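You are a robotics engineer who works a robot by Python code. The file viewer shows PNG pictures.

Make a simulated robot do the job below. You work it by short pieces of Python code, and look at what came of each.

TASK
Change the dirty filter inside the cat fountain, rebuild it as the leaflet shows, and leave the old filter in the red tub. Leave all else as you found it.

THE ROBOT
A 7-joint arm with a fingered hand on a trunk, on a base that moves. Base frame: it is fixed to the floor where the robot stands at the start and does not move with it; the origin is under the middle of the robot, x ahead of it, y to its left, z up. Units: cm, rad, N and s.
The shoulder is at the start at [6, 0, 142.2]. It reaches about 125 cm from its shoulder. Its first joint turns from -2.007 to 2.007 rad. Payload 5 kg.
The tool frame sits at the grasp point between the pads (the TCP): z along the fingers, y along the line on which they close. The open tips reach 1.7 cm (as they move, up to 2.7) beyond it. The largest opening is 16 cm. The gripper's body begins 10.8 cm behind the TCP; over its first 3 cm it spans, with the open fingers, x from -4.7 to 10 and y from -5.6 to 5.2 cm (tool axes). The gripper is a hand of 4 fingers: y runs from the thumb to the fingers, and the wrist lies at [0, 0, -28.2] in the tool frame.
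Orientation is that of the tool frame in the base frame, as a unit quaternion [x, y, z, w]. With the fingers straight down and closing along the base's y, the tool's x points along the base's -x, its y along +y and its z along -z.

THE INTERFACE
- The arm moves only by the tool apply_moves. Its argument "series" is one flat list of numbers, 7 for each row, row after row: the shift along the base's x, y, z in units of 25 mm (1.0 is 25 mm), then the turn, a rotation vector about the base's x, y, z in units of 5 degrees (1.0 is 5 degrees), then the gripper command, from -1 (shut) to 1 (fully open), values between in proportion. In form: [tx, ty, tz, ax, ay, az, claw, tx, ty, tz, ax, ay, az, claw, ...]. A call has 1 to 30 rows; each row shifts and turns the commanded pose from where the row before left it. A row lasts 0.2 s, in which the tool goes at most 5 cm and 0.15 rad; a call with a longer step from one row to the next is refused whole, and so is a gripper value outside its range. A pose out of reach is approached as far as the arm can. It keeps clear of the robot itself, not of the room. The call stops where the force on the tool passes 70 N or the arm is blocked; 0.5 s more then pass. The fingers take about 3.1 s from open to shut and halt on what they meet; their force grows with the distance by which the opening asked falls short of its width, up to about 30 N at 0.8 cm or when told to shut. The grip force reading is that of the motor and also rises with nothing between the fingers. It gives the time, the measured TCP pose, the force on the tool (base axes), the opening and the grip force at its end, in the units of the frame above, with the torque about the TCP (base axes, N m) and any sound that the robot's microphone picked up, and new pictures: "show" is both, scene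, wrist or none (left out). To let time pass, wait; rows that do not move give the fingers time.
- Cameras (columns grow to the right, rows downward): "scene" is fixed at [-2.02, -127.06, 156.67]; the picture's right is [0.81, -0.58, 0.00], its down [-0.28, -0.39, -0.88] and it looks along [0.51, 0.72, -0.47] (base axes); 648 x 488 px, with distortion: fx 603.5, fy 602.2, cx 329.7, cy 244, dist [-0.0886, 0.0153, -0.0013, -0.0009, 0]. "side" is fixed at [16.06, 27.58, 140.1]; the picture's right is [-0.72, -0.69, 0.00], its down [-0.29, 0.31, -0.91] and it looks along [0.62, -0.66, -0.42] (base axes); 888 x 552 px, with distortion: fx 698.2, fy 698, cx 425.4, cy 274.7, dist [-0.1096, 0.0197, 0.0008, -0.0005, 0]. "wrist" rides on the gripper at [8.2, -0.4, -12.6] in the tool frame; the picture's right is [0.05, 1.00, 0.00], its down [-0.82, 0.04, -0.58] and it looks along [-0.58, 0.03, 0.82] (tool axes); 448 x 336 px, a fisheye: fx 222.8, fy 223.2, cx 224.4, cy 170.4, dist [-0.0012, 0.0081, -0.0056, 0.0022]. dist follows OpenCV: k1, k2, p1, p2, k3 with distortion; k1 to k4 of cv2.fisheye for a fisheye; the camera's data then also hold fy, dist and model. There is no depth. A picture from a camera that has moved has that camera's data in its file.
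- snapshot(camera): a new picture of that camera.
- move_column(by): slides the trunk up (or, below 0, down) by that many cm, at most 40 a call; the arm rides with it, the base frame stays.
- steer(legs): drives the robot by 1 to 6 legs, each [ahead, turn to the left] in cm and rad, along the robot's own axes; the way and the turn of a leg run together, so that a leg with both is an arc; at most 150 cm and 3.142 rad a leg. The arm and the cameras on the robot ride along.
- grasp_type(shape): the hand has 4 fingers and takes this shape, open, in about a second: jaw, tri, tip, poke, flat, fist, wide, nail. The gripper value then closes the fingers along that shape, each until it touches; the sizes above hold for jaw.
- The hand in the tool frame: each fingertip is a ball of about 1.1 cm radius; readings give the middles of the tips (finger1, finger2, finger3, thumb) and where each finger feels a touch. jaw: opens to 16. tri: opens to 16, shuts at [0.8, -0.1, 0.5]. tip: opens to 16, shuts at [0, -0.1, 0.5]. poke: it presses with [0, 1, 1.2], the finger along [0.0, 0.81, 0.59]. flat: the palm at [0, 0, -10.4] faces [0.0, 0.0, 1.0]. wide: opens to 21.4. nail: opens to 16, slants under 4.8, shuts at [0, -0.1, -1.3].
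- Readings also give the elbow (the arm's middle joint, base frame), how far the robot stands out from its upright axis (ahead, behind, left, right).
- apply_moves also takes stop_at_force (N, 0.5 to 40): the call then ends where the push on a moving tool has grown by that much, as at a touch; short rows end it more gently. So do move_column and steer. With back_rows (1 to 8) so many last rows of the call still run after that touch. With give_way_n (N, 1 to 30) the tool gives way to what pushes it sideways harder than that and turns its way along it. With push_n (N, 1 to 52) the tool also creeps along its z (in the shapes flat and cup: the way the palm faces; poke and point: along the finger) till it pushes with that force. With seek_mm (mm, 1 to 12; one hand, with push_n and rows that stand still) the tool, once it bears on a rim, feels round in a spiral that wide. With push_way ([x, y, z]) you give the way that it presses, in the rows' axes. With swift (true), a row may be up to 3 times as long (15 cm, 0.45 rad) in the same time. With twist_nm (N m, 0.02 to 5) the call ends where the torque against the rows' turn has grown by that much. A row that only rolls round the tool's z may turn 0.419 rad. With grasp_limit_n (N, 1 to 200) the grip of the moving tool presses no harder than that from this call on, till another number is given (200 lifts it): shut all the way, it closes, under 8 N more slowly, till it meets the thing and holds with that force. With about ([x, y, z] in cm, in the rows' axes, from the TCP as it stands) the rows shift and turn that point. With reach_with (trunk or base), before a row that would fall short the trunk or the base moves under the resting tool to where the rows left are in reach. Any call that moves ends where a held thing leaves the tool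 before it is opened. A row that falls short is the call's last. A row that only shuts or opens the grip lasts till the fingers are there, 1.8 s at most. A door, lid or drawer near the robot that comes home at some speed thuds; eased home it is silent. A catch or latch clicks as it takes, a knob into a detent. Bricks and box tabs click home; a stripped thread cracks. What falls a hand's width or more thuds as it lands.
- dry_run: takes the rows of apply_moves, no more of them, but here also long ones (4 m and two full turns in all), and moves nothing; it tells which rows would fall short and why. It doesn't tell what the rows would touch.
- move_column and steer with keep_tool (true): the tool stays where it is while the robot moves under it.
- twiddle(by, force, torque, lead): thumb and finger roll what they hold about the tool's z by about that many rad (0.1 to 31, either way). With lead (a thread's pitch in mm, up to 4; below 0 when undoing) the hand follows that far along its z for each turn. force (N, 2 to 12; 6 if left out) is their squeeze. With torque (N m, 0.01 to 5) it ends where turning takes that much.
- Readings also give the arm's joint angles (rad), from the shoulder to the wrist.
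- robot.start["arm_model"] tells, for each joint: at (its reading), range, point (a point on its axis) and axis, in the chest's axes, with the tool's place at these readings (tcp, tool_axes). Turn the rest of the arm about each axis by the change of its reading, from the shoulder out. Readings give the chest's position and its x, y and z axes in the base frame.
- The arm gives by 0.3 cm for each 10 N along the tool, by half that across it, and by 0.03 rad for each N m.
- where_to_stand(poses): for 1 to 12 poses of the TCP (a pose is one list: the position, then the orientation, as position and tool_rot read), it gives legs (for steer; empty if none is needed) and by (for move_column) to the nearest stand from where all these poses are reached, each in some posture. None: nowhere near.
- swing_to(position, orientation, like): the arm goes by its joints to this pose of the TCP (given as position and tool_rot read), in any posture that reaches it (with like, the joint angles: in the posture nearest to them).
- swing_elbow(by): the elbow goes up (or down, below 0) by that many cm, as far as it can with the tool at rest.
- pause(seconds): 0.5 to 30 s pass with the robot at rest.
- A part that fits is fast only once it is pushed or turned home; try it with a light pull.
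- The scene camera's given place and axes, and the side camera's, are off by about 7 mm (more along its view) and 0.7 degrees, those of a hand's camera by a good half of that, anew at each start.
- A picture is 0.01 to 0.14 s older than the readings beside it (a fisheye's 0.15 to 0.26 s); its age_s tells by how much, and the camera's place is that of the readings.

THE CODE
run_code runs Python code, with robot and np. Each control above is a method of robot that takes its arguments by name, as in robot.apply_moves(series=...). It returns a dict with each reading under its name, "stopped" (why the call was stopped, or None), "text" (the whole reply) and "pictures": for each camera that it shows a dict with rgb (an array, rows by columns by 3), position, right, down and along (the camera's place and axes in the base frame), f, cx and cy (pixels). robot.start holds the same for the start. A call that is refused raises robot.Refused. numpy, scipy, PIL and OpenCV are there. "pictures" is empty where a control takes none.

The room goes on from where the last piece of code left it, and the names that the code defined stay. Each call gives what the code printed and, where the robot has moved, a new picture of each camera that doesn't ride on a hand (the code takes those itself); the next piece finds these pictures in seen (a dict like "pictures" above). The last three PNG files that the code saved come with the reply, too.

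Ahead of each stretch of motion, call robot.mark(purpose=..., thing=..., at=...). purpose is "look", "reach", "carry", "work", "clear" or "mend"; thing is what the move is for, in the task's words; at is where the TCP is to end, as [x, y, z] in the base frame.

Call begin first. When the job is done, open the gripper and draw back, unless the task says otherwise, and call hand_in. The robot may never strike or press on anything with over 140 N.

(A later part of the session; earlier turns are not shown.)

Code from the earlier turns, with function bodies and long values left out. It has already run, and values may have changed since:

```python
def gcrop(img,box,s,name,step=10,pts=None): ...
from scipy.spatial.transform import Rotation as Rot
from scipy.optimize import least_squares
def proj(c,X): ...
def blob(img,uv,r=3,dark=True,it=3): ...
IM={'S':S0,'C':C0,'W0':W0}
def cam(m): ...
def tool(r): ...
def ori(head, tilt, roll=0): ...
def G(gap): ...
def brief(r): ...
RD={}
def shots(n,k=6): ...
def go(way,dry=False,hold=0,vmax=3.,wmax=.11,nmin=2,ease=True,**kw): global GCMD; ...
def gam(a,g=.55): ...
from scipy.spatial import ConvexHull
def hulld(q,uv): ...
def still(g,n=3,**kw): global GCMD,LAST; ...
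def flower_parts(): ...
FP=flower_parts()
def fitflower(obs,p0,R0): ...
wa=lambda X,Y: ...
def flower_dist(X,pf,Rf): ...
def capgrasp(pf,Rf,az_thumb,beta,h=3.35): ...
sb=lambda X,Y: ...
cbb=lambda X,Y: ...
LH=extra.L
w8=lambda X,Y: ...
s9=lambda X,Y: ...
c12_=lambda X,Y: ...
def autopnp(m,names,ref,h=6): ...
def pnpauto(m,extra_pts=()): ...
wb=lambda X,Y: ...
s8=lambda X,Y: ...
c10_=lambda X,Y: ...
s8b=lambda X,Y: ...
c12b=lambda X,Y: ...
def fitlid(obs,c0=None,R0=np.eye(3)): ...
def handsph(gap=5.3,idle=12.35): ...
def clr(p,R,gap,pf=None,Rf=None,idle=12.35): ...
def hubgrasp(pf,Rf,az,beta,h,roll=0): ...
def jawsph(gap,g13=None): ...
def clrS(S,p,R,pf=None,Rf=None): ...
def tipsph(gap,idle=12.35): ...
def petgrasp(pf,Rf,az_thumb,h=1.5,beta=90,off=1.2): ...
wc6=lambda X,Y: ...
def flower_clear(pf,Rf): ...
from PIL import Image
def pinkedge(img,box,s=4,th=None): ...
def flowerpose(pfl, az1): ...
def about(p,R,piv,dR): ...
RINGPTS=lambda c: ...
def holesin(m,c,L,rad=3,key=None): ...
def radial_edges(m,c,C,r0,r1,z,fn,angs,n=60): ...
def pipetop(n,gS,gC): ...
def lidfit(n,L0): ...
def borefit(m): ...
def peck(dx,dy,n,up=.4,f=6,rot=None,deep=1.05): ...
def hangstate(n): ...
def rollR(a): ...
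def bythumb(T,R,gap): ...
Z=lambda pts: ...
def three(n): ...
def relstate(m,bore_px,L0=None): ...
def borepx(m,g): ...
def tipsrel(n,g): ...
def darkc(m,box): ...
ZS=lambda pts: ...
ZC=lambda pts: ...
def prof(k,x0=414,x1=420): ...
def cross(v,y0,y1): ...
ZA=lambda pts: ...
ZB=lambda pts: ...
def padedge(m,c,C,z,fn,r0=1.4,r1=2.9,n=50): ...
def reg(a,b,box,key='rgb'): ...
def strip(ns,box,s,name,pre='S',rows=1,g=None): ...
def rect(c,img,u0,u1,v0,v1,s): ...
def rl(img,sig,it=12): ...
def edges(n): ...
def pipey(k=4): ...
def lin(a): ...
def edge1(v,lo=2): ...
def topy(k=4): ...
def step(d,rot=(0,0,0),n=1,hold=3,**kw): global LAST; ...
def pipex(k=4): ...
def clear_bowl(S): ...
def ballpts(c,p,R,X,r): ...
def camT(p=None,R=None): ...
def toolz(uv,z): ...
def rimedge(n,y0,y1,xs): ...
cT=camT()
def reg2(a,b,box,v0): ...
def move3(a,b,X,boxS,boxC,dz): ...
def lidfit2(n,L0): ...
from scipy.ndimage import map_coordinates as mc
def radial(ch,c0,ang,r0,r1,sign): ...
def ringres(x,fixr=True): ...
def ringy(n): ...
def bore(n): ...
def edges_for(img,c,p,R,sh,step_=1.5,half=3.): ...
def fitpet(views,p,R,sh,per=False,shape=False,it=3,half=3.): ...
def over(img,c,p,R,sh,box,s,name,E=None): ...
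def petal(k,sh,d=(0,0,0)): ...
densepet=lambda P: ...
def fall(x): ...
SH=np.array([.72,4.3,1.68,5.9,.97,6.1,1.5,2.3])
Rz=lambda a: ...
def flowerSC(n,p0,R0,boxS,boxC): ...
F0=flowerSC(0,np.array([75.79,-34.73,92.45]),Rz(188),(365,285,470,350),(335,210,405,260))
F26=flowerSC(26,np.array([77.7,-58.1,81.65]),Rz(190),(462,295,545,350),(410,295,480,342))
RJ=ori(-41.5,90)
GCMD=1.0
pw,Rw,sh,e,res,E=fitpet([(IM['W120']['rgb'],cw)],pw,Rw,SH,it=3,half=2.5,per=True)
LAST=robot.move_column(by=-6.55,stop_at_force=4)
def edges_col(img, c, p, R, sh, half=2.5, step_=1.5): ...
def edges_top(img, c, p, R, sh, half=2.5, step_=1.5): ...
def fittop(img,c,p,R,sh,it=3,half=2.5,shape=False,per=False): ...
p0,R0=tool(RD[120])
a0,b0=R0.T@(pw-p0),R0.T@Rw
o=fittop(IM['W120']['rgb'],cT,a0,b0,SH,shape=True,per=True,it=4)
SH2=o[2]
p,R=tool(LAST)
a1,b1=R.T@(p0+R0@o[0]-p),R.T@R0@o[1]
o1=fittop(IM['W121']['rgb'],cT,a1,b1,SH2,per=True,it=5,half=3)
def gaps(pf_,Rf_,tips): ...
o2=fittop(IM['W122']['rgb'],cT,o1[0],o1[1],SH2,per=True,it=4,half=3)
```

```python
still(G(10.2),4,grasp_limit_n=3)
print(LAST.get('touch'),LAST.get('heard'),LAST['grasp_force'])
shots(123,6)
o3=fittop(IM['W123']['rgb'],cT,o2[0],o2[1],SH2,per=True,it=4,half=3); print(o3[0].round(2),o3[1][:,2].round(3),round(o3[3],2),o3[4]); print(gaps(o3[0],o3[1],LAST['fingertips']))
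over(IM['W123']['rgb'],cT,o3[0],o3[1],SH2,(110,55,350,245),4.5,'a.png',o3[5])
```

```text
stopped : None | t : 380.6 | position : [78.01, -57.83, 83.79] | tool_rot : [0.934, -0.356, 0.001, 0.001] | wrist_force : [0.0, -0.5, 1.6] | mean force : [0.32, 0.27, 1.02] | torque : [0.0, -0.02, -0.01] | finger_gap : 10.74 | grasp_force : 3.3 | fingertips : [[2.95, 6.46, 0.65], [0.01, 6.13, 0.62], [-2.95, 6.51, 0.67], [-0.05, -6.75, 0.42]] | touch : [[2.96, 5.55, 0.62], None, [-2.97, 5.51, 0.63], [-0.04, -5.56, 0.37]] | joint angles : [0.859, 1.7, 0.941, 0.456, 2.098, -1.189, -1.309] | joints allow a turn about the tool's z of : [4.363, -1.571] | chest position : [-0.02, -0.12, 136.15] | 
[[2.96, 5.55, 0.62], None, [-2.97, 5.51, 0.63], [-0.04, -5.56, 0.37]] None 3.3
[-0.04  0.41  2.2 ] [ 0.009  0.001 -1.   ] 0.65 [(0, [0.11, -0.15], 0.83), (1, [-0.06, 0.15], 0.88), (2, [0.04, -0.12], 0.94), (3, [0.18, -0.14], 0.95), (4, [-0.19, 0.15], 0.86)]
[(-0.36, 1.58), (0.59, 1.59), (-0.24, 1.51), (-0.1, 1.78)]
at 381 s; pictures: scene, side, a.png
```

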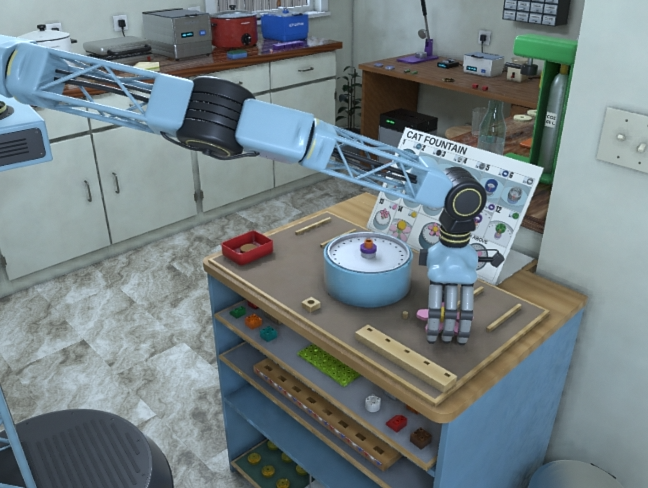

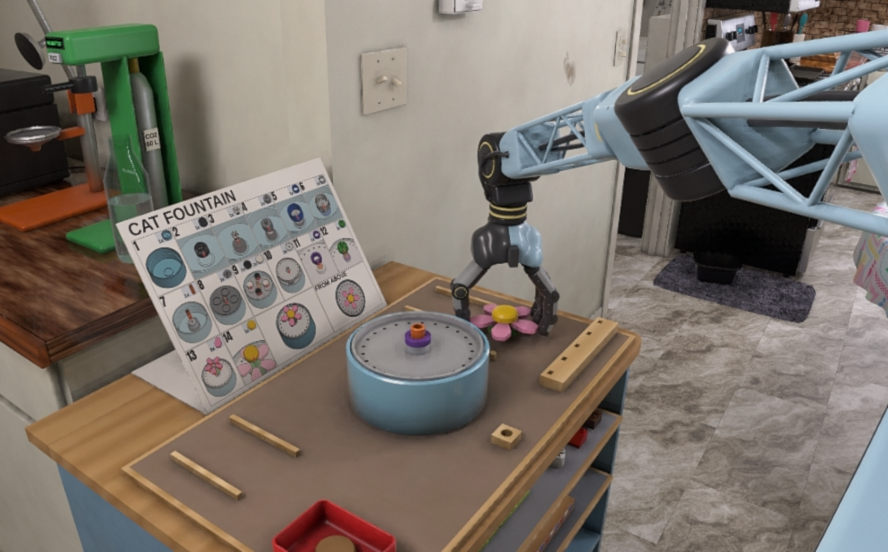

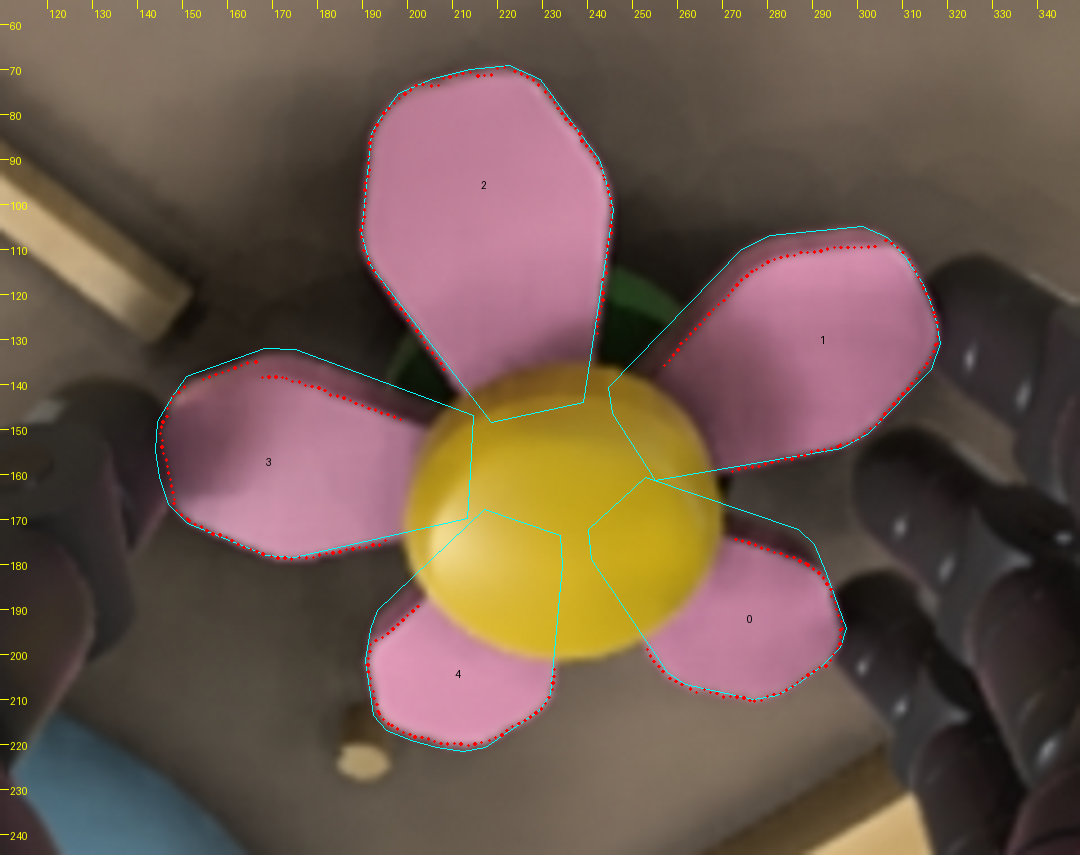

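```python
RK=ori(-45.5,90)
ph=np.array([75.66,-34.85,94.2+2.2])-RK[:,1]*.45
robot.mark(purpose='carry',thing='flower',at=(ph-[0,0,1.8]).round(2).tolist())
p,R=tool(LAST)
way=[(p+[-.1,.1,1.5],RJ,GCMD),(p+[-.6,1.5,9.0],RJ,GCMD),(np.array([77.0,-49.5,97.2]),ori(-43,90),GCMD),(ph+[0,-2.5,1.0],RK,GCMD),(ph,RK,GCMD)]
go(way,dry=True,vmax=1.8)
go(way,vmax=1.8,hold=3)
print(LAST.get('touch'),LAST.get('heard'),LAST['grasp_force'],LAST.get('mean force'))
shots(124,8)
o4=fittop(IM['W124']['rgb'],cT,o3[0],o3[1],SH2,per=True,it=4,half=3); print(o4[0].round(2),o4[1][:,2].round(3),round(o4[3],2),o4[4])
over(IM['W124']['rgb'],cT,o4[0],o4[1],SH2,(100,20,350,245),4.2,'a.png',o4[5])
gcrop(IM['S124']['rgb'],(350,250,490,370),7,'b.png')
gcrop(IM['C124']['rgb'],(325,195,415,275),10,'c.png')
```

```text
23 every row is in reach
stopped : None | t : 385.8 | position : [76.02, -34.64, 96.42] | tool_rot : [0.923, -0.385, 0.0, 0.0] | wrist_force : [-0.1, 0.1, -1.2] | mean force : [0.06, 0.21, -0.61] | torque : [-0.04, -0.03, -0.01] | finger_gap : 10.55 | grasp_force : 2.7 | fingertips : [[2.95, 6.46, 0.65], [-0.06, 6.09, 0.58], [-3.02, 6.41, 0.6], [0.04, -6.63, 0.38]] | touch : [[2.93, 5.6, 0.83], None, [-2.86, 5.5, 0.76], [0.07, -5.39, 0.5]] | joint angles : [0.976, 1.276, 0.902, 1.408, 2.042, -1.002, -0.592] | joints allow a turn about the tool's z of : [4.014, -2.443] | chest position : [-0.02, -0.02, 135.83] | 
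  err to goal [ 0.039 -0.105  0.02 ] [0.    0.    0.216]
[[2.93, 5.6, 0.83], None, [-2.86, 5.5, 0.76], [0.07, -5.39, 0.5]] None 2.7 [0.06, 0.21, -0.61]
[-0.08  0.41  2.58] [ 0.034 -0.012 -0.999] 0.82 [(0, [-0.21, -0.18], 0.95), (1, [-0.1, -0.25], 0.91), (2, [0.05, 0.03], 1.0), (3, [0.1, 0.15], 0.94), (4, [-0.48, 0.12], 0.92)]
at 386 s; pictures: scene, side, a.png, b.png, c.png
```

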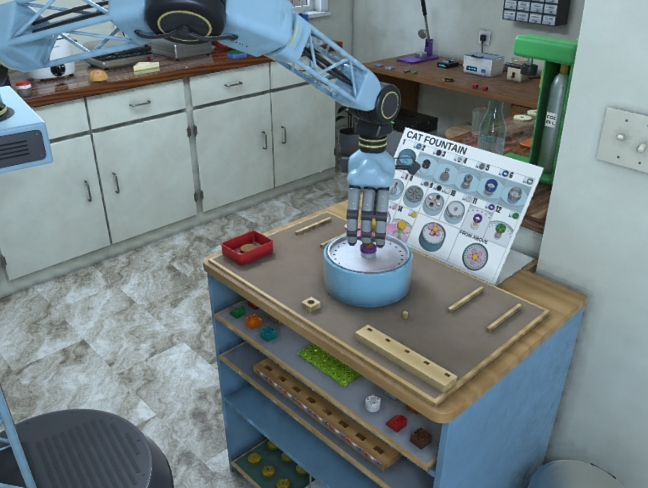

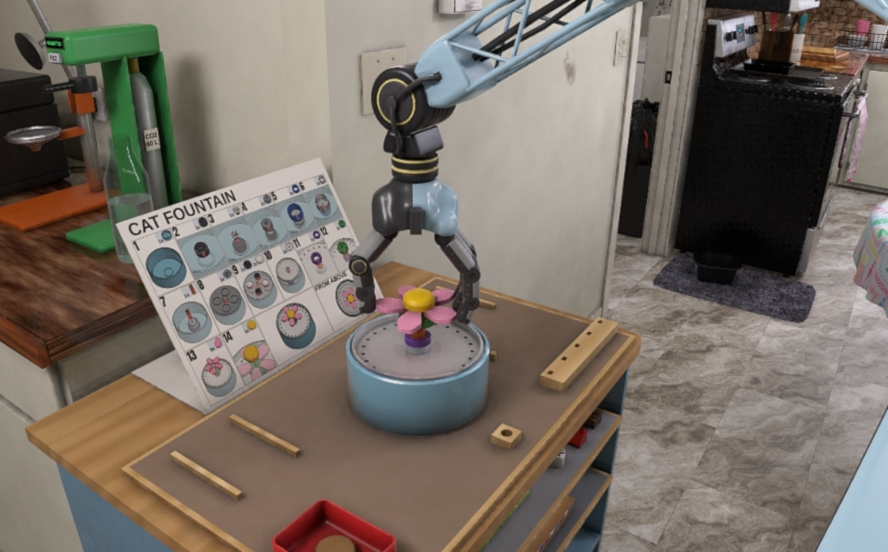

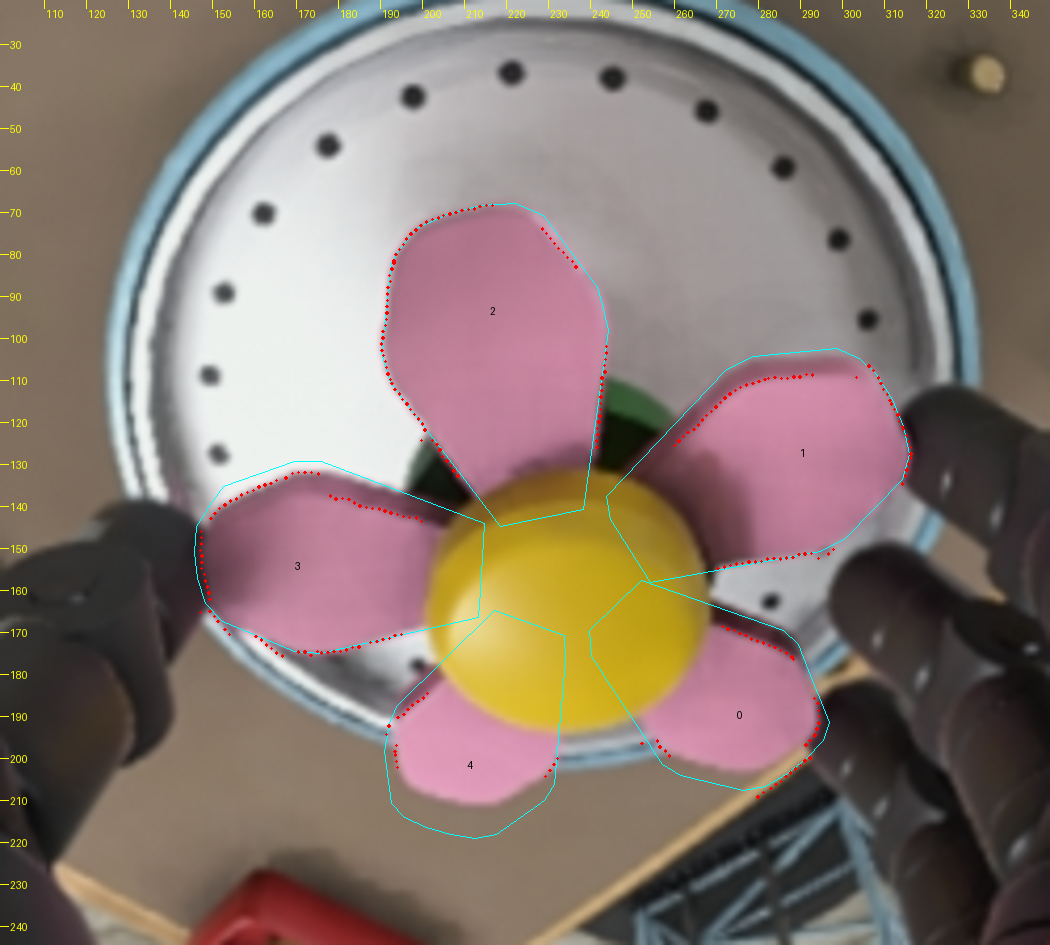

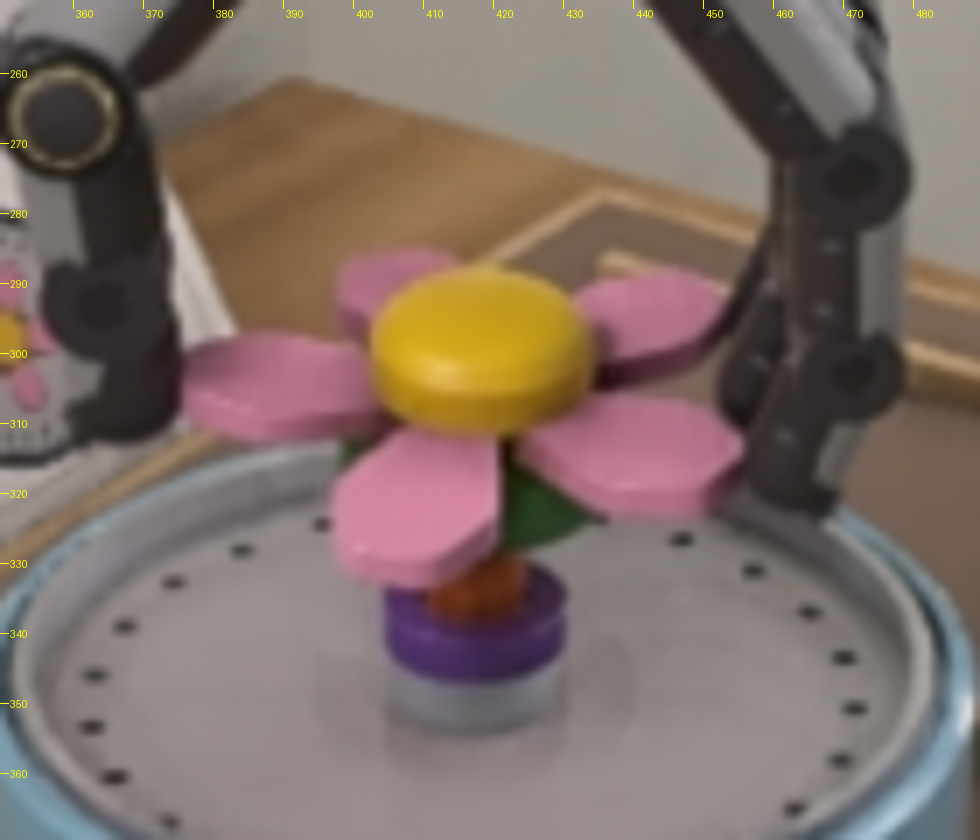

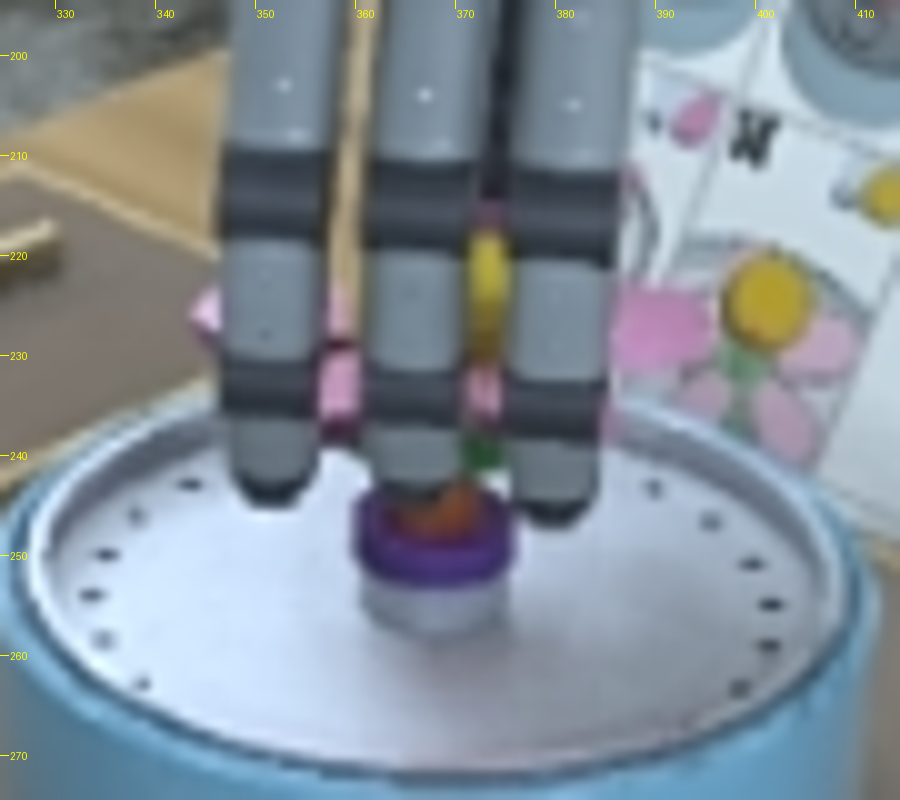

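```python
p,R=tool(LAST); cw=camT(p,R); I=IM['W124']['rgb']
h0=[(221,36.3),(245,37.7),(267.5,45.5),(286,59),(299,76),(305.7,95),(197.5,42.3),(177.5,54),(162,70),(152.5,89),(149,108.3),(151.3,127),(282.7,162.3)]
h=np.array([blob(I,np.array(u),3.5) for u in h0])
L=fitlid([(cw,h)],LH[:3],np.eye(3)); print('lid',L[0].round(2),np.degrees(Rot.from_matrix(L[1]).as_rotvec()).round(2),round(L[2],2))
uv=pinkedge(I,(140,55,325,225))
a,b,r=fitflower([(cT,uv,'p')],o3[0]+[0,0,.6],o3[1]); a,b,r=fitflower([(cT,uv[np.abs(r)<2.5],'p')],a,b); print(a.round(2),b[:,2].round(3))
o4=fittop(I,cT,a,b,SH2,per=True,it=4,half=2.5); print(o4[0].round(2),o4[1][:,2].round(3),round(o4[3],2),o4[4],'world',(p+R@o4[0]).round(2),(R@o4[1][:,2]).round(3))
print(gaps(o4[0],o4[1],LAST['fingertips']))
over(I,cT,o4[0],o4[1],SH2,(130,55,330,225),5.5,'a.png',o4[5])
uS=pinkedge(IM['S124']['rgb'],(370,280,462,340)); uC=np.r_[pinkedge(IM['C124']['rgb'],(384,218,400,236))]
ps_,Rs_,r=fitflower([(cam('S'),uS,'p'),(cam('C'),uC,'p')],np.array([75.75,-34.8,93.8]),Rz(188.4))
ps_,Rs_,sh,e,res,E=fitpet([(IM['S124']['rgb'],cam('S')),(IM['C124']['rgb'],cam('C'))],ps_,Rs_,SH,it=2,per=True); print(ps_.round(2),Rs_[:,2].round(3),e,res)
over(IM['S124']['rgb'],cam('S'),ps_,Rs_,SH,(365,275,470,350),9,'b.png',E[0])
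```

```text
lid [ 75.75 -34.77  88.95] [0.25 0.03 0.51] 0.16
[0.16 0.39 2.48] [-0.072  0.023 -0.997]
[0.04 0.41 2.76] [-0.042 -0.    -0.999] 0.69 [(0, [-0.01, -0.04], 1.0), (1, [-0.0, -0.05], 0.99), (2, [-0.12, -0.07], 0.96), (3, [0.22, 0.15], 0.84), (4, [-0.36, 0.04], 0.9)] world [ 75.75 -34.95  93.66] [-0.029  0.03   0.999]
[(-0.35, 1.98), (0.61, 2.18), (-0.35, 2.28), (-0.22, 2.38)]
[ 76.14 -35.44  93.56] [-0.091  0.078  0.993] 0.36739258917881795 [(0, [0.33, -0.1], np.float64(0.79)), (1, [-0.08, -0.19], np.float64(0.94)), (2, [-0.34, -0.16], np.float64(0.92)), (3, [0.24, -0.23], np.float64(0.73)), (4, [-0.15, 0.11], np.float64(0.88))]
at 386 s; pictures: a.png, b.png
```

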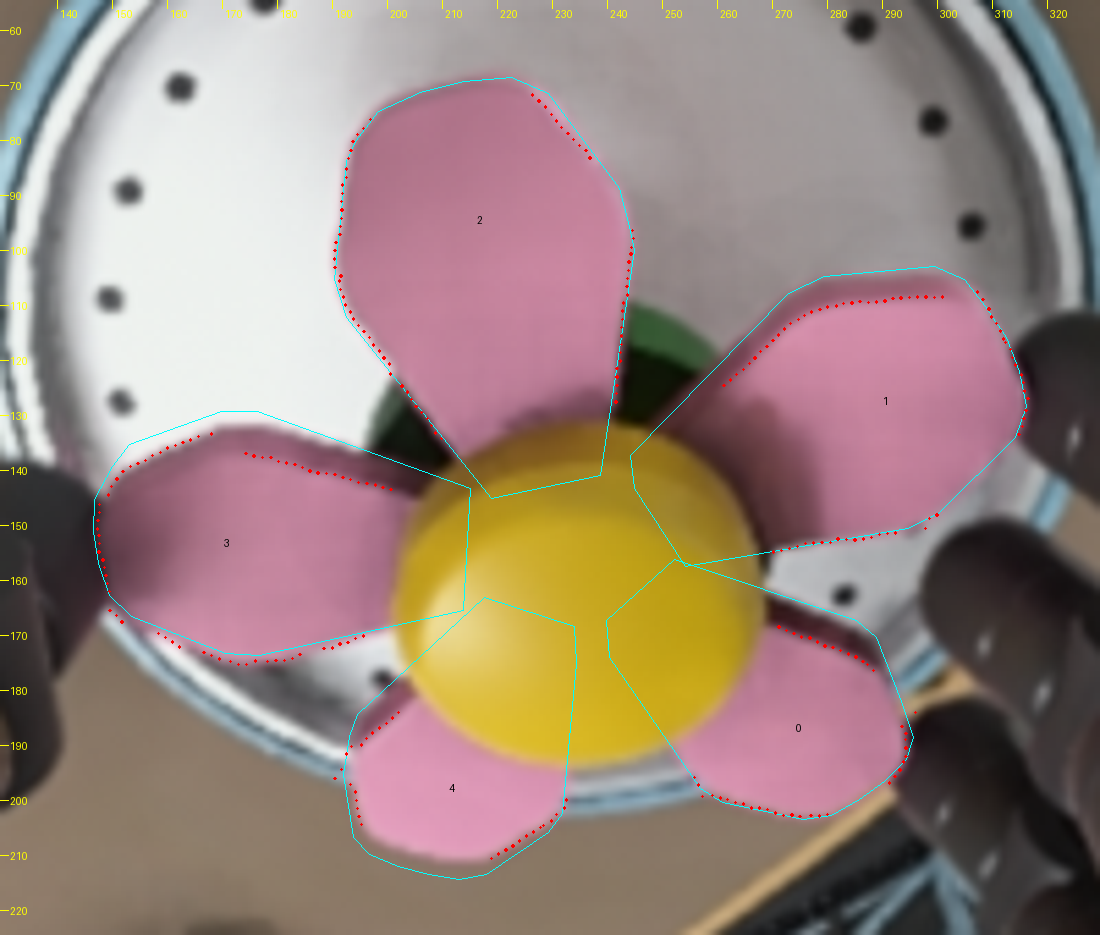

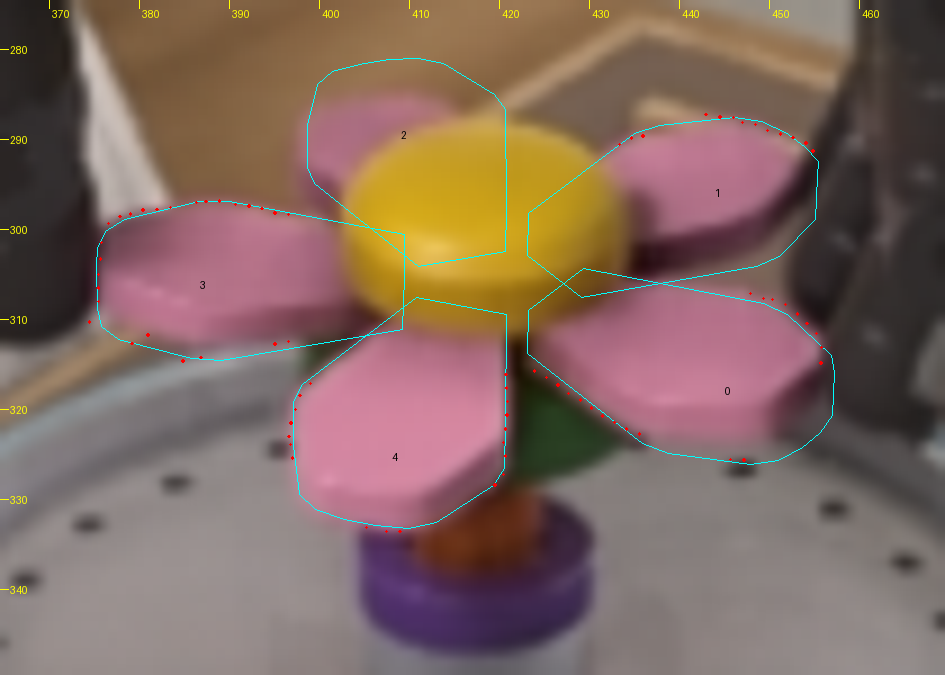

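```python
strip([0,124],(338,212,402,262),9,'a.png',pre='C',rows=2)
def capedge(img,u0,rad,angs,rr=.25):
    A=img.astype(float); Y=(A[...,0]+A[...,1])/2-A[...,2]; out=[]
    for t in np.radians(angs):
        s=np.arange(1-rr,1+rr,.004); x=u0[0]+s*np.cos(t)*rad[0]; y=u0[1]+s*np.sin(t)*rad[1]
        v=mc(Y,[y,x],order=1); hi=v[:8].mean(); lo=v[-8:].mean()
        j=np.where(v>(hi+lo)/2)[0][-1]; out.append((x[j],y[j]))
    return np.array(out)
def capfit(obs,p0,R0,free=(0,1,2)):
    def f(x):
        d=np.zeros(3); d[list(free)]=x[:len(free)]
        return np.concatenate([hulld(proj(c,p0+d+FP[5]@R0.T),uv)-x[-1] for c,uv in obs])
    s=least_squares(f,np.zeros(len(free)+1),loss='soft_l1',f_scale=.3); d=np.zeros(3); d[list(free)]=s.x[:len(free)]; return p0+d,s.x[-1],np.abs(s.fun).mean()
e0=capedge(IM['S0']['rgb'],(417.3,307.8),(15.8,11.4),range(0,360,10)); e1=capedge(IM['S124']['rgb'],(418.4,299.6),(15.8,11.7),range(0,360,10))
print(e0.mean(0),e1.mean(0),e1.mean(0)-e0.mean(0))
cs=cam('S'); cc=cam('C'); X0=F0[0]+[0,0,3.2]
J=lambda c,X:np.array([(proj(c,(X+e*.1)[None])[0]-proj(c,(X-e*.1)[None])[0])/.2 for e in np.eye(3)]).T
print('JS',J(cs,X0).round(2)); print('JC',J(cc,X0).round(2))
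def tipx(n,rows,x0,x1,side):
    A=IM['C%s'%n]['rgb'].astype(float); pk=(A[...,0]+A[...,2])/2-A[...,1]; 
    for y in rows: print(n,y,pk[y,x0:x1].round().astype(int))
tipx(0,range(230,237),391,399,1); tipx(124,range(225,232),391,399,1)
tipx(0,range(226,233),339,348,1); tipx(124,range(222,229),339,348,1)
w1=capedge(IM['W121']['rgb'],(232.5,168.5),(35.3,33),range(0,360,10),.12); w4=capedge(IM['W124']['rgb'],(234.7,162.3),(33.8,31.4),range(0,360,10),.12)
def capfit0(obs,p0,R0):
    s=least_squares(lambda x:np.concatenate([hulld(proj(c,p0+x+FP[5]@R0.T),uv) for c,uv in obs]),np.zeros(3),loss='soft_l1',f_scale=.3); return p0+s.x,np.abs(s.fun).mean()
print(capfit0([(cT,w1)],o1[0],o1[1]),o1[0]); print(capfit0([(cT,w4)],o4[0],o1[1]))
gcrop(IM['W124']['rgb'],(180,100,290,210),8,'b.png',pts=w4)
```

```text
[417.404 307.974] [418.307 299.734] [ 0.903 -8.24 ]
JS [[-5.19 -5.   -0.02]
 [-2.29  2.4  -6.39]]
JC [[ 3.47 -2.81  0.16]
 [-1.16 -1.65 -3.97]]
0 230 [ 47  46  42  32  16  -2 -18 -24]
0 231 [ 51  50  47  38  20   0 -16 -24]
0 232 [ 52  52  49  41  26  10  -6 -18]
0 233 [52 50 48 42 30 18  4 -8]
0 234 [50 48 45 38 30 21  9 -3]
0 235 [44 40 36 31 25 18  6 -4]
0 236 [32 28 22 20 16 10  0 -9]
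124 225 [ 42  40  38  32  22   7 -10 -27]
124 226 [ 44  44  42  38  29  12  -8 -24]
124 227 [ 44  45  44  42  33  16  -5 -19]
124 228 [ 46  46  45  43  34  16  -5 -16]
124 229 [ 47  46  44  40  29   9 -11 -18]
124 230 [ 44  40  36  32  20   1 -16 -23]
124 231 [ 30  26  22  17  10  -3 -16 -24]
0 226 [-2  0  0  0  5 14 24 33 38]
0 227 [ 0 -1  0  2 11 24 36 44 47]
0 228 [-1 -1  0  4 16 30 42 48 50]
0 229 [ 0 -1  0  6 18 32 42 48 50]
0 230 [-1 -1 -1  5 15 29 38 44 47]
0 231 [-1 -1 -1  3 11 22 32 39 42]
0 232 [-2 -2 -2 -1  4 10 20 27 35]
124 222 [-1 -2 -2 -2 -2 -2  0  1  0]
124 223 [-1 -2 -1 -2 -2  2  6  6  4]
124 224 [-1 -1 -2  0  2  8 14 14  8]
124 225 [-2 -1 -1  1  5 14 22 20 12]
124 226 [-2  0 -2  2  6 18 26 22 12]
124 227 [ 0  0  0  0  6 16 23 20 10]
124 228 [ 0 -1 -1  1  4 12 17 14  8]
(array([-0.118,  0.298,  2.096]), np.float64(0.27289964410537154)) [0.022 0.29  2.141]
(array([-0.165,  0.477,  2.919]), np.float64(0.23449732434568984))
at 386 s; pictures: a.png, b.png
```

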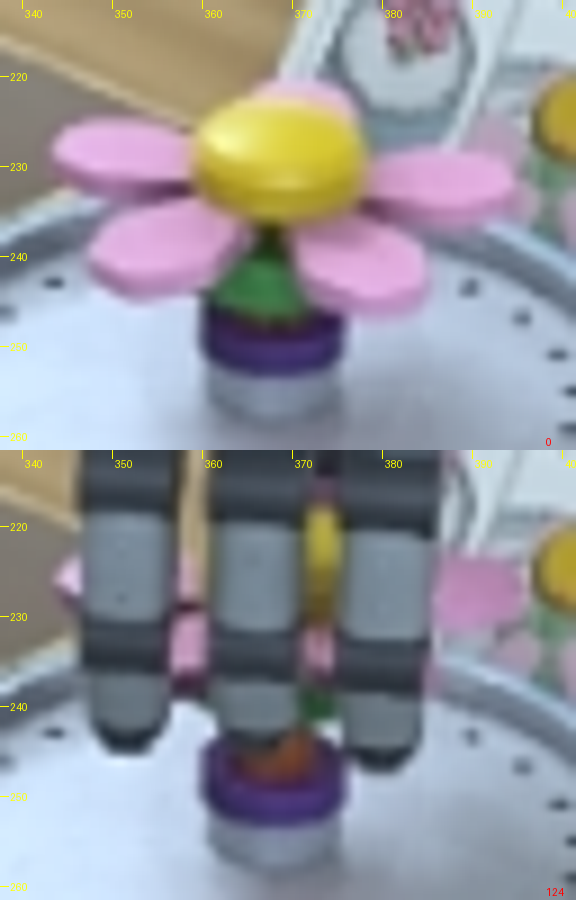

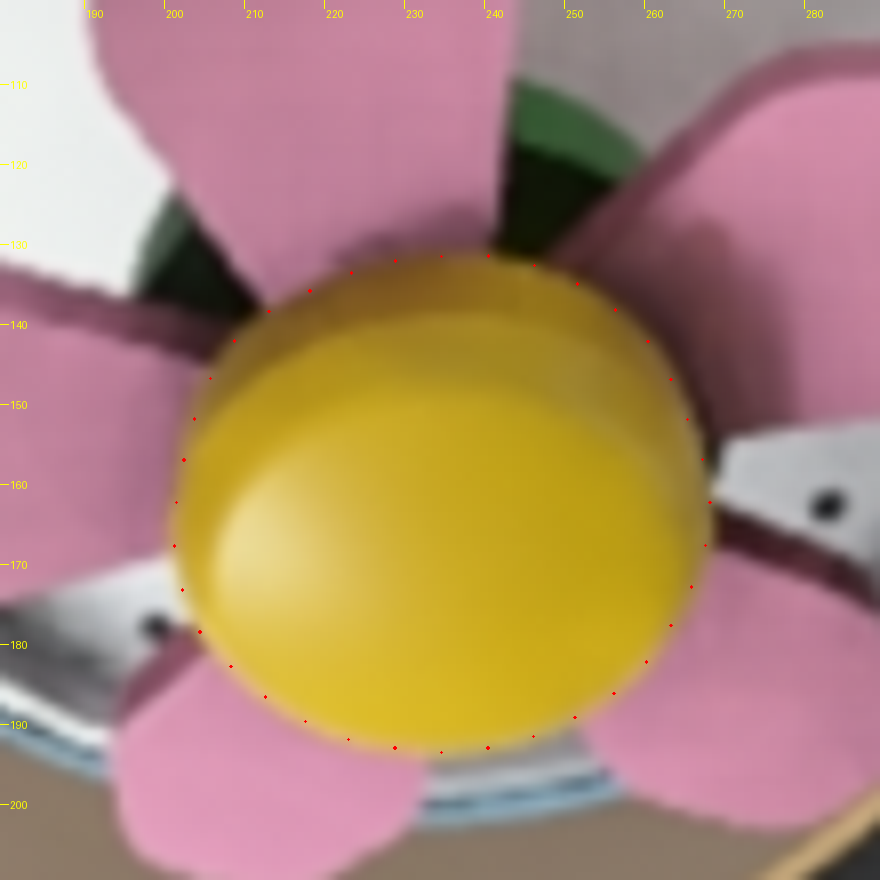

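```python
def segedge(img,segs,half=2.5,ch=None):
    A=img.astype(float); g=A[...,1]-(A[...,0]+A[...,2])/2 if ch=='g' else A@[.3,.59,.11]; out=[]
    for (a,b,n_) in segs:
        a,b=np.array(a,float),np.array(b,float); t=(b-a)/np.linalg.norm(b-a); n=np.array([t[1],-t[0]])
        for s in np.linspace(0,1,n_):
            u=a+(b-a)*s; q=np.arange(-half,half+.01,.25); v=mc(g,[u[1]+q*n[1],u[0]+q*n[0]],order=1)
            d=np.gradient(v)*np.sign(v[-3:].mean()-v[:3].mean()); j=d[2:-2].argmax()+2; w=np.clip(d[max(j-5,0):j+6],0,None); out.append(u+n*(w*q[max(j-5,0):j+6]).sum()/w.sum())
    return np.array(out)
hW4=segedge(IM['W124']['rgb'],[((245.5,109.7),(252,112.3),4),((253,113),(258,117),3),((196.6,132.5),(199.5,126),4)])
hS4=segedge(IM['S124']['rgb'],[((422,327.8),(427,327.2),4),((428,326.8),(432,325),3)],half=2)
hS0=segedge(IM['S0']['rgb'],[((421,335.5),(426,334.9),4),((427,334.5),(431.5,332.5),3)],half=2,ch='g')
hS4g=segedge(IM['S124']['rgb'],[((422,327.8),(427,327.2),4),((428,326.8),(432,325),3)],half=2,ch='g')
print(hS0.round(1).tolist(),hS4g.round(1).tolist(),hS4.round(1).tolist())
a=gcrop(IM['S0']['rgb'],(392,310,442,350),12,None,pts=hS0); b=gcrop(IM['S124']['rgb'],(392,302,442,342),12,None,pts=hS4g)
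o=Image.new('RGB',(a.width*2,a.height)); o.paste(a,(0,0)); o.paste(b,(a.width,0)); o.save('a.png')
hW1=segedge(IM['W121']['rgb'],[((245.5,114.5),(251,116.3),4),((252,117),(257,121),3),((194.3,138.5),(197.3,132),4)],ch='g')
hW4g=segedge(IM['W124']['rgb'],[((245.5,109.7),(252,112.3),4),((253,113),(258,117),3),((196.6,132.5),(199.5,126),4)],ch='g')
a=gcrop(gam(IM['W121']['rgb'],.6),(185,100,270,150),7,None,pts=hW1); b=gcrop(gam(IM['W124']['rgb'],.6),(185,100,270,150),7,None,pts=hW4g)
o=Image.new('RGB',(a.width*2,a.height)); o.paste(a,(0,0)); o.paste(b,(a.width,0)); o.save('b.png')
# residual biases from the reference pictures
def res(c,p,R,uv,i): return hulld(proj(c,p+FP[i]@R.T),uv)
bW=[res(cT,o1[0],o1[1],w1,5),res(cT,o1[0],o1[1],hW1,6)]; bS=[res(cs,F0[0],np.eye(3),e0,5),res(cs,F0[0],np.eye(3),hS0,6)]
print([x.round(1).tolist() for x in (bW[1],bS[1])])
L0=lidfit2(124,(LH[:3],np.eye(3))); print(L0)
off=np.array(L0[0])-L[0]; cw2=camT(p+off,R)
def f(x):
    P=x[:3]; Q=Rot.from_rotvec([x[3],x[4],0]).as_matrix()
    return np.r_[res(cw2,P,Q,w4,5)-bW[0],res(cw2,P,Q,hW4g,6)-bW[1],2*(res(cs,P,Q,e1,5)-bS[0]),2*(res(cs,P,Q,hS4g,6)-bS[1])]
s=least_squares(f,[75.7,-34.9,93.6,0,0],loss='soft_l1',f_scale=.3,x_scale=[1,1,1,.1,.1]); Q=Rot.from_rotvec([s.x[3],s.x[4],0]).as_matrix()
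print('hub',s.x[:3].round(2),'axis',Q[:,2].round(3),'boss bottom',(s.x[:3]-.9*Q[:,2]).round(2),'seat',F0[0].round(2),np.abs(s.fun).mean())
```

```text
[[421.1, 336.5], [422.7, 335.6], [424.4, 335.3], [426.0, 334.7], [427.1, 334.7], [429.2, 333.3], [431.4, 332.3]] [[422.1, 328.8], [423.8, 328.4], [425.4, 328.1], [427.0, 327.2], [428.1, 327.0], [430.2, 326.3], [432.1, 325.2]] [[422.1, 328.6], [423.7, 328.2], [425.4, 327.8], [427.0, 327.5], [428.2, 327.2], [430.2, 326.4], [432.1, 325.3]]
[[0.1, 0.1, 0.1, 0.5, 0.6, 0.4, 0.1, 2.2, 1.5, 1.3, 1.3], [0.2, -0.5, -0.5, -0.8, -0.4, -1.0, -1.0]]
(array([ 75.82, -34.79,  88.83]), array([-0. ,  0.1,  0.3]), [14, 5], np.float64(0.4))
hub [ 75.96 -35.1   93.54] axis [-0.065  0.024  0.998] boss bottom [ 76.02 -35.12  92.65] seat [ 75.72 -34.8   92.37] 0.38369031837623285
at 386 s; pictures: a.png, b.png
```

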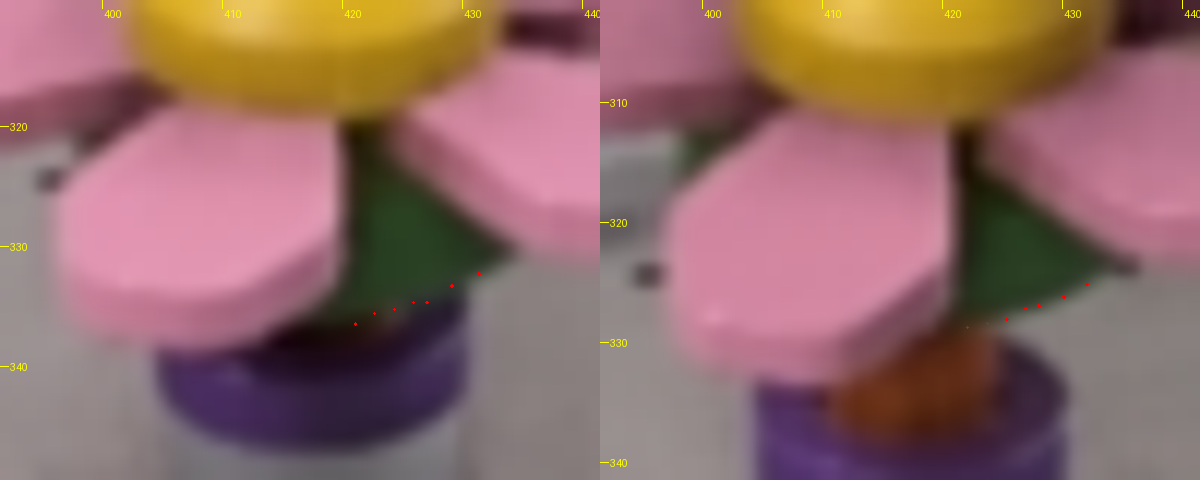

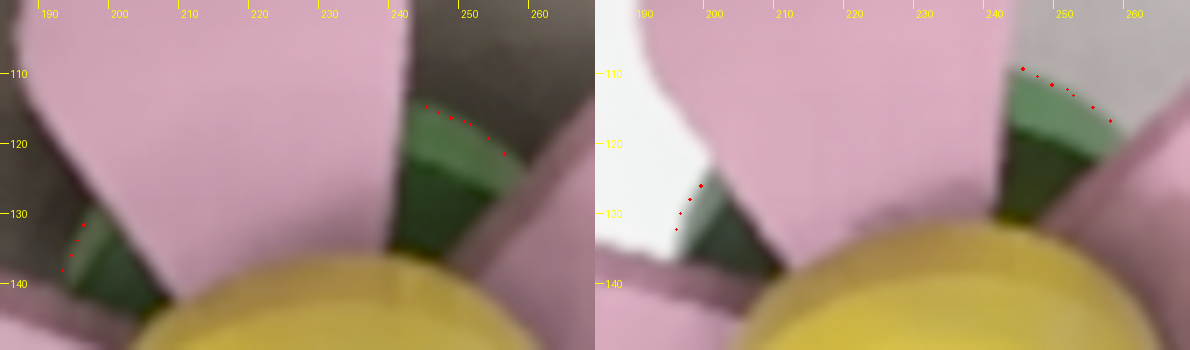

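```python
rows=[]
for d,rot in [((-.075,.13,0),(.7,1.3,0))]*2+[((0,0,-.15),(0,0,0))]*5:
    rows+=list(np.array(d)/2.5)+list(np.array(rot)/5)+[GCMD]
rows+=[0,0,0,0,0,0,GCMD]*3
r=robot.apply_moves(series=rows,stop_at_force=2.0,about=[-.2,-.45,-3.75]); LAST=r; brief(r); print(r.get('heard'))
shots(125,8)
e2=capedge(IM['S125']['rgb'],(417.5,304),(15.8,11.6),range(0,360,10)); print(e2.mean(0)-e0.mean(0))
w5=capedge(IM['W125']['rgb'],(234.7,163.3),(34,31.6),range(0,360,10),.15); print(capfit0([(cT,w5)],o4[0],o1[1]))
strip([0,124,125],(365,275,470,355),5,'a.png',rows=1)
strip([124,125],(130,55,330,225),3.5,'b.png',pre='W')
```

```text
stopped : None | t : 388.0 | position : [75.98, -34.46, 95.61] | tool_rot : [0.923, -0.385, -0.027, -0.003] | wrist_force : [-0.5, -1.0, -1.3] | mean force : [0.14, -0.25, -0.65] | torque : [0.02, 0.03, -0.02] | finger_gap : 10.55 | grasp_force : 2.2 | fingertips : [[2.95, 6.46, 0.65], [-0.06, 6.09, 0.58], [-3.02, 6.41, 0.6], [0.04, -6.63, 0.38]] | touch : [[3.03, 5.57, 0.67], None, [-2.78, 5.48, 0.75], [0.01, -5.54, 0.56]] | joint angles : [0.958, 1.307, 0.908, 1.351, 2.077, -1.063, -0.634] | joints allow a turn about the tool's z of : [4.014, -2.443] | chest position : [-0.02, -0.03, 135.83] | 
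None
[ 0.112 -3.442]
(array([-0.21 ,  0.489,  2.972]), np.float64(0.30226506132495345))
at 388 s; pictures: scene, side, a.png, b.png
```

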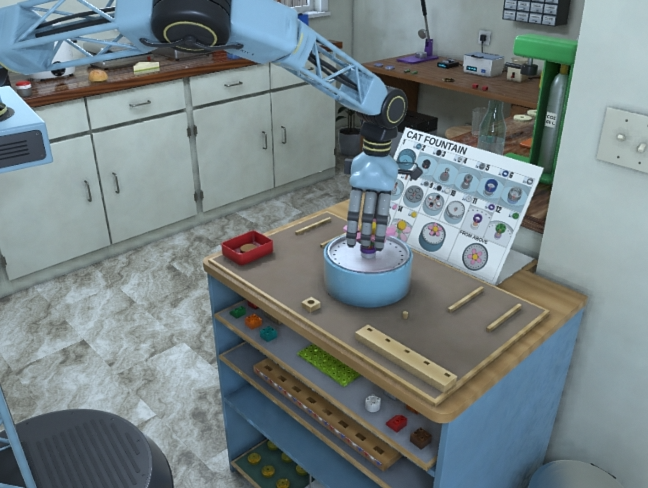

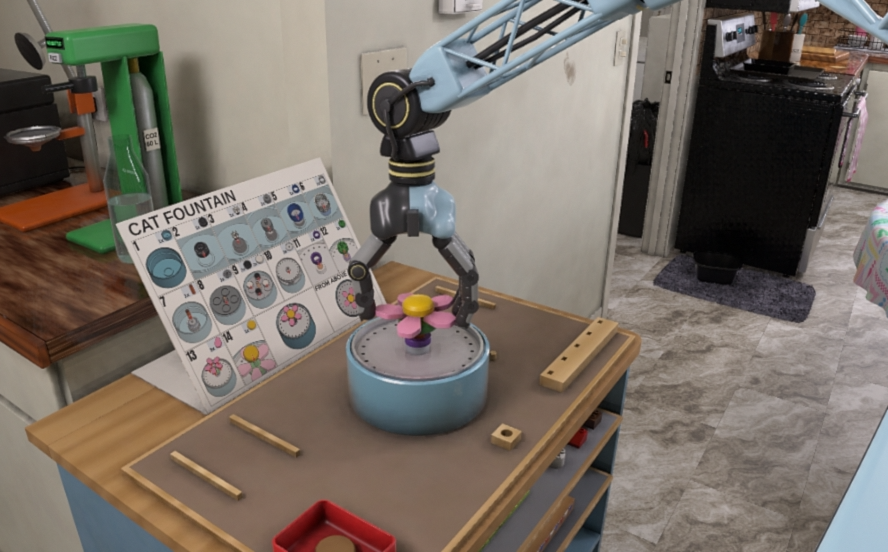

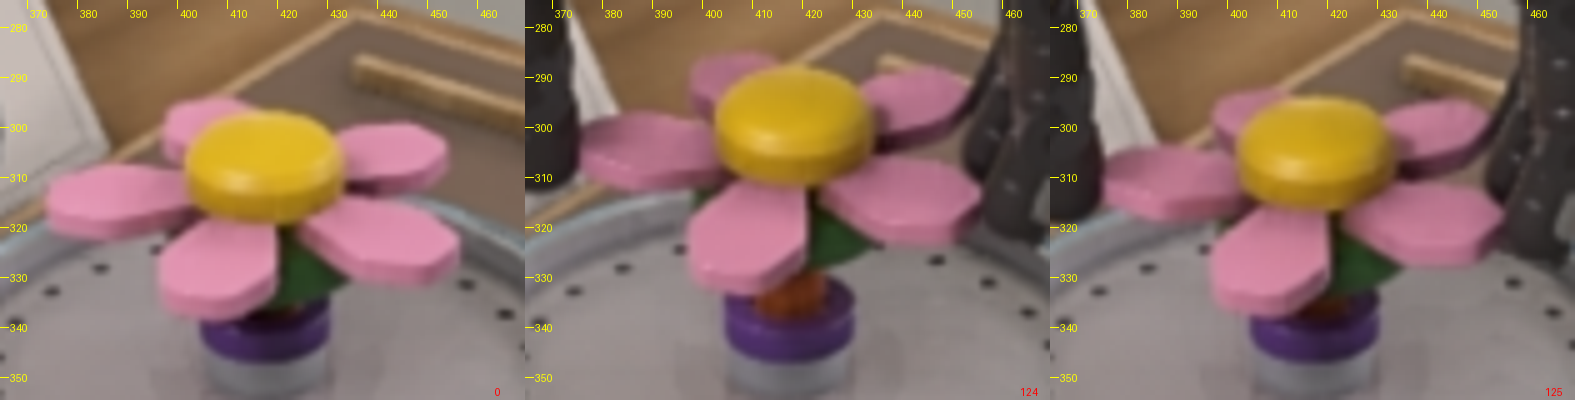

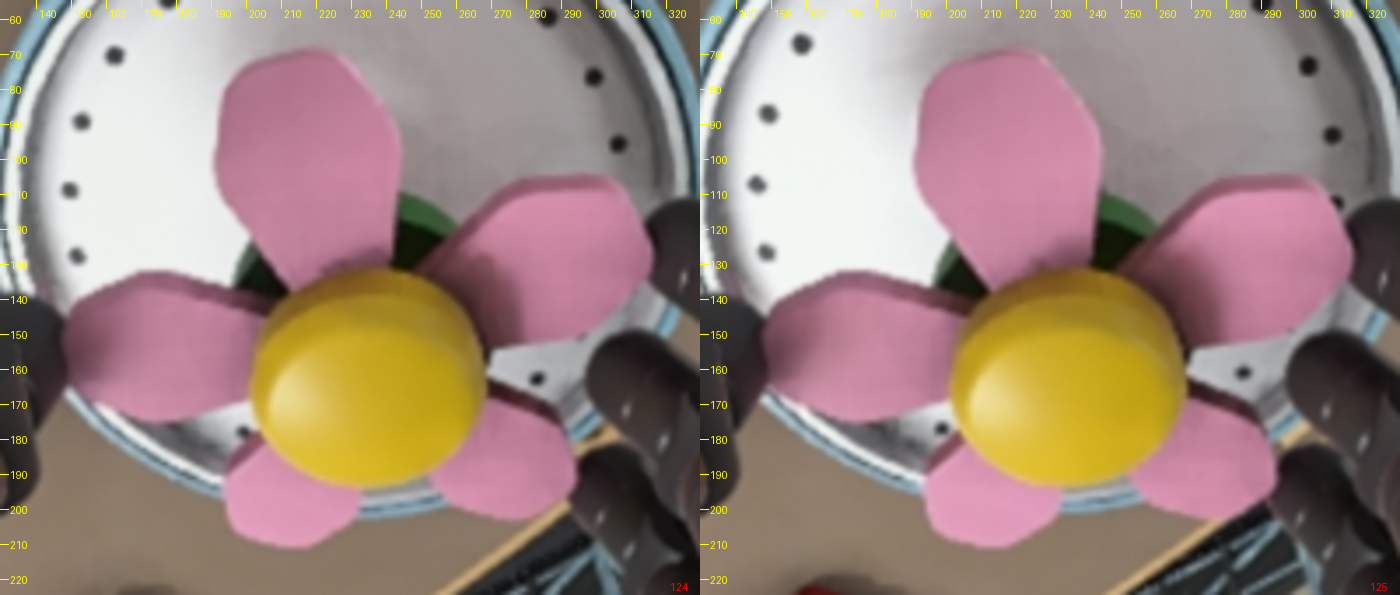

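```python
r=step((0,0,-.55),n=5,hold=4,stop_at_force=2.0)
shots(126,8)
e3=capedge(IM['S126']['rgb'],(417.5,307),(15.8,11.5),range(0,360,10)); print(e3.mean(0)-e0.mean(0))
w6=capedge(IM['W126']['rgb'],(234.7,163.3),(34,31.6),range(0,360,10),.15); print(capfit0([(cT,w6)],o4[0],o1[1]))
strip([0,126],(365,280,470,355),7,'a.png',rows=1)
strip([125,126],(130,55,330,225),3.5,'b.png',pre='W')
```

```text
390.0 [75.86, -34.37, 95.14] F [0.28, 0.24, 0.74] T [0.02, -0.01, -0.04] 3.0 [True, False, True, True] heard None None
[ 0.172 -1.062]
(array([-0.168,  0.477,  2.618]), np.float64(0.3111249677744288))
at 390 s; pictures: scene, side, a.png, b.png
```

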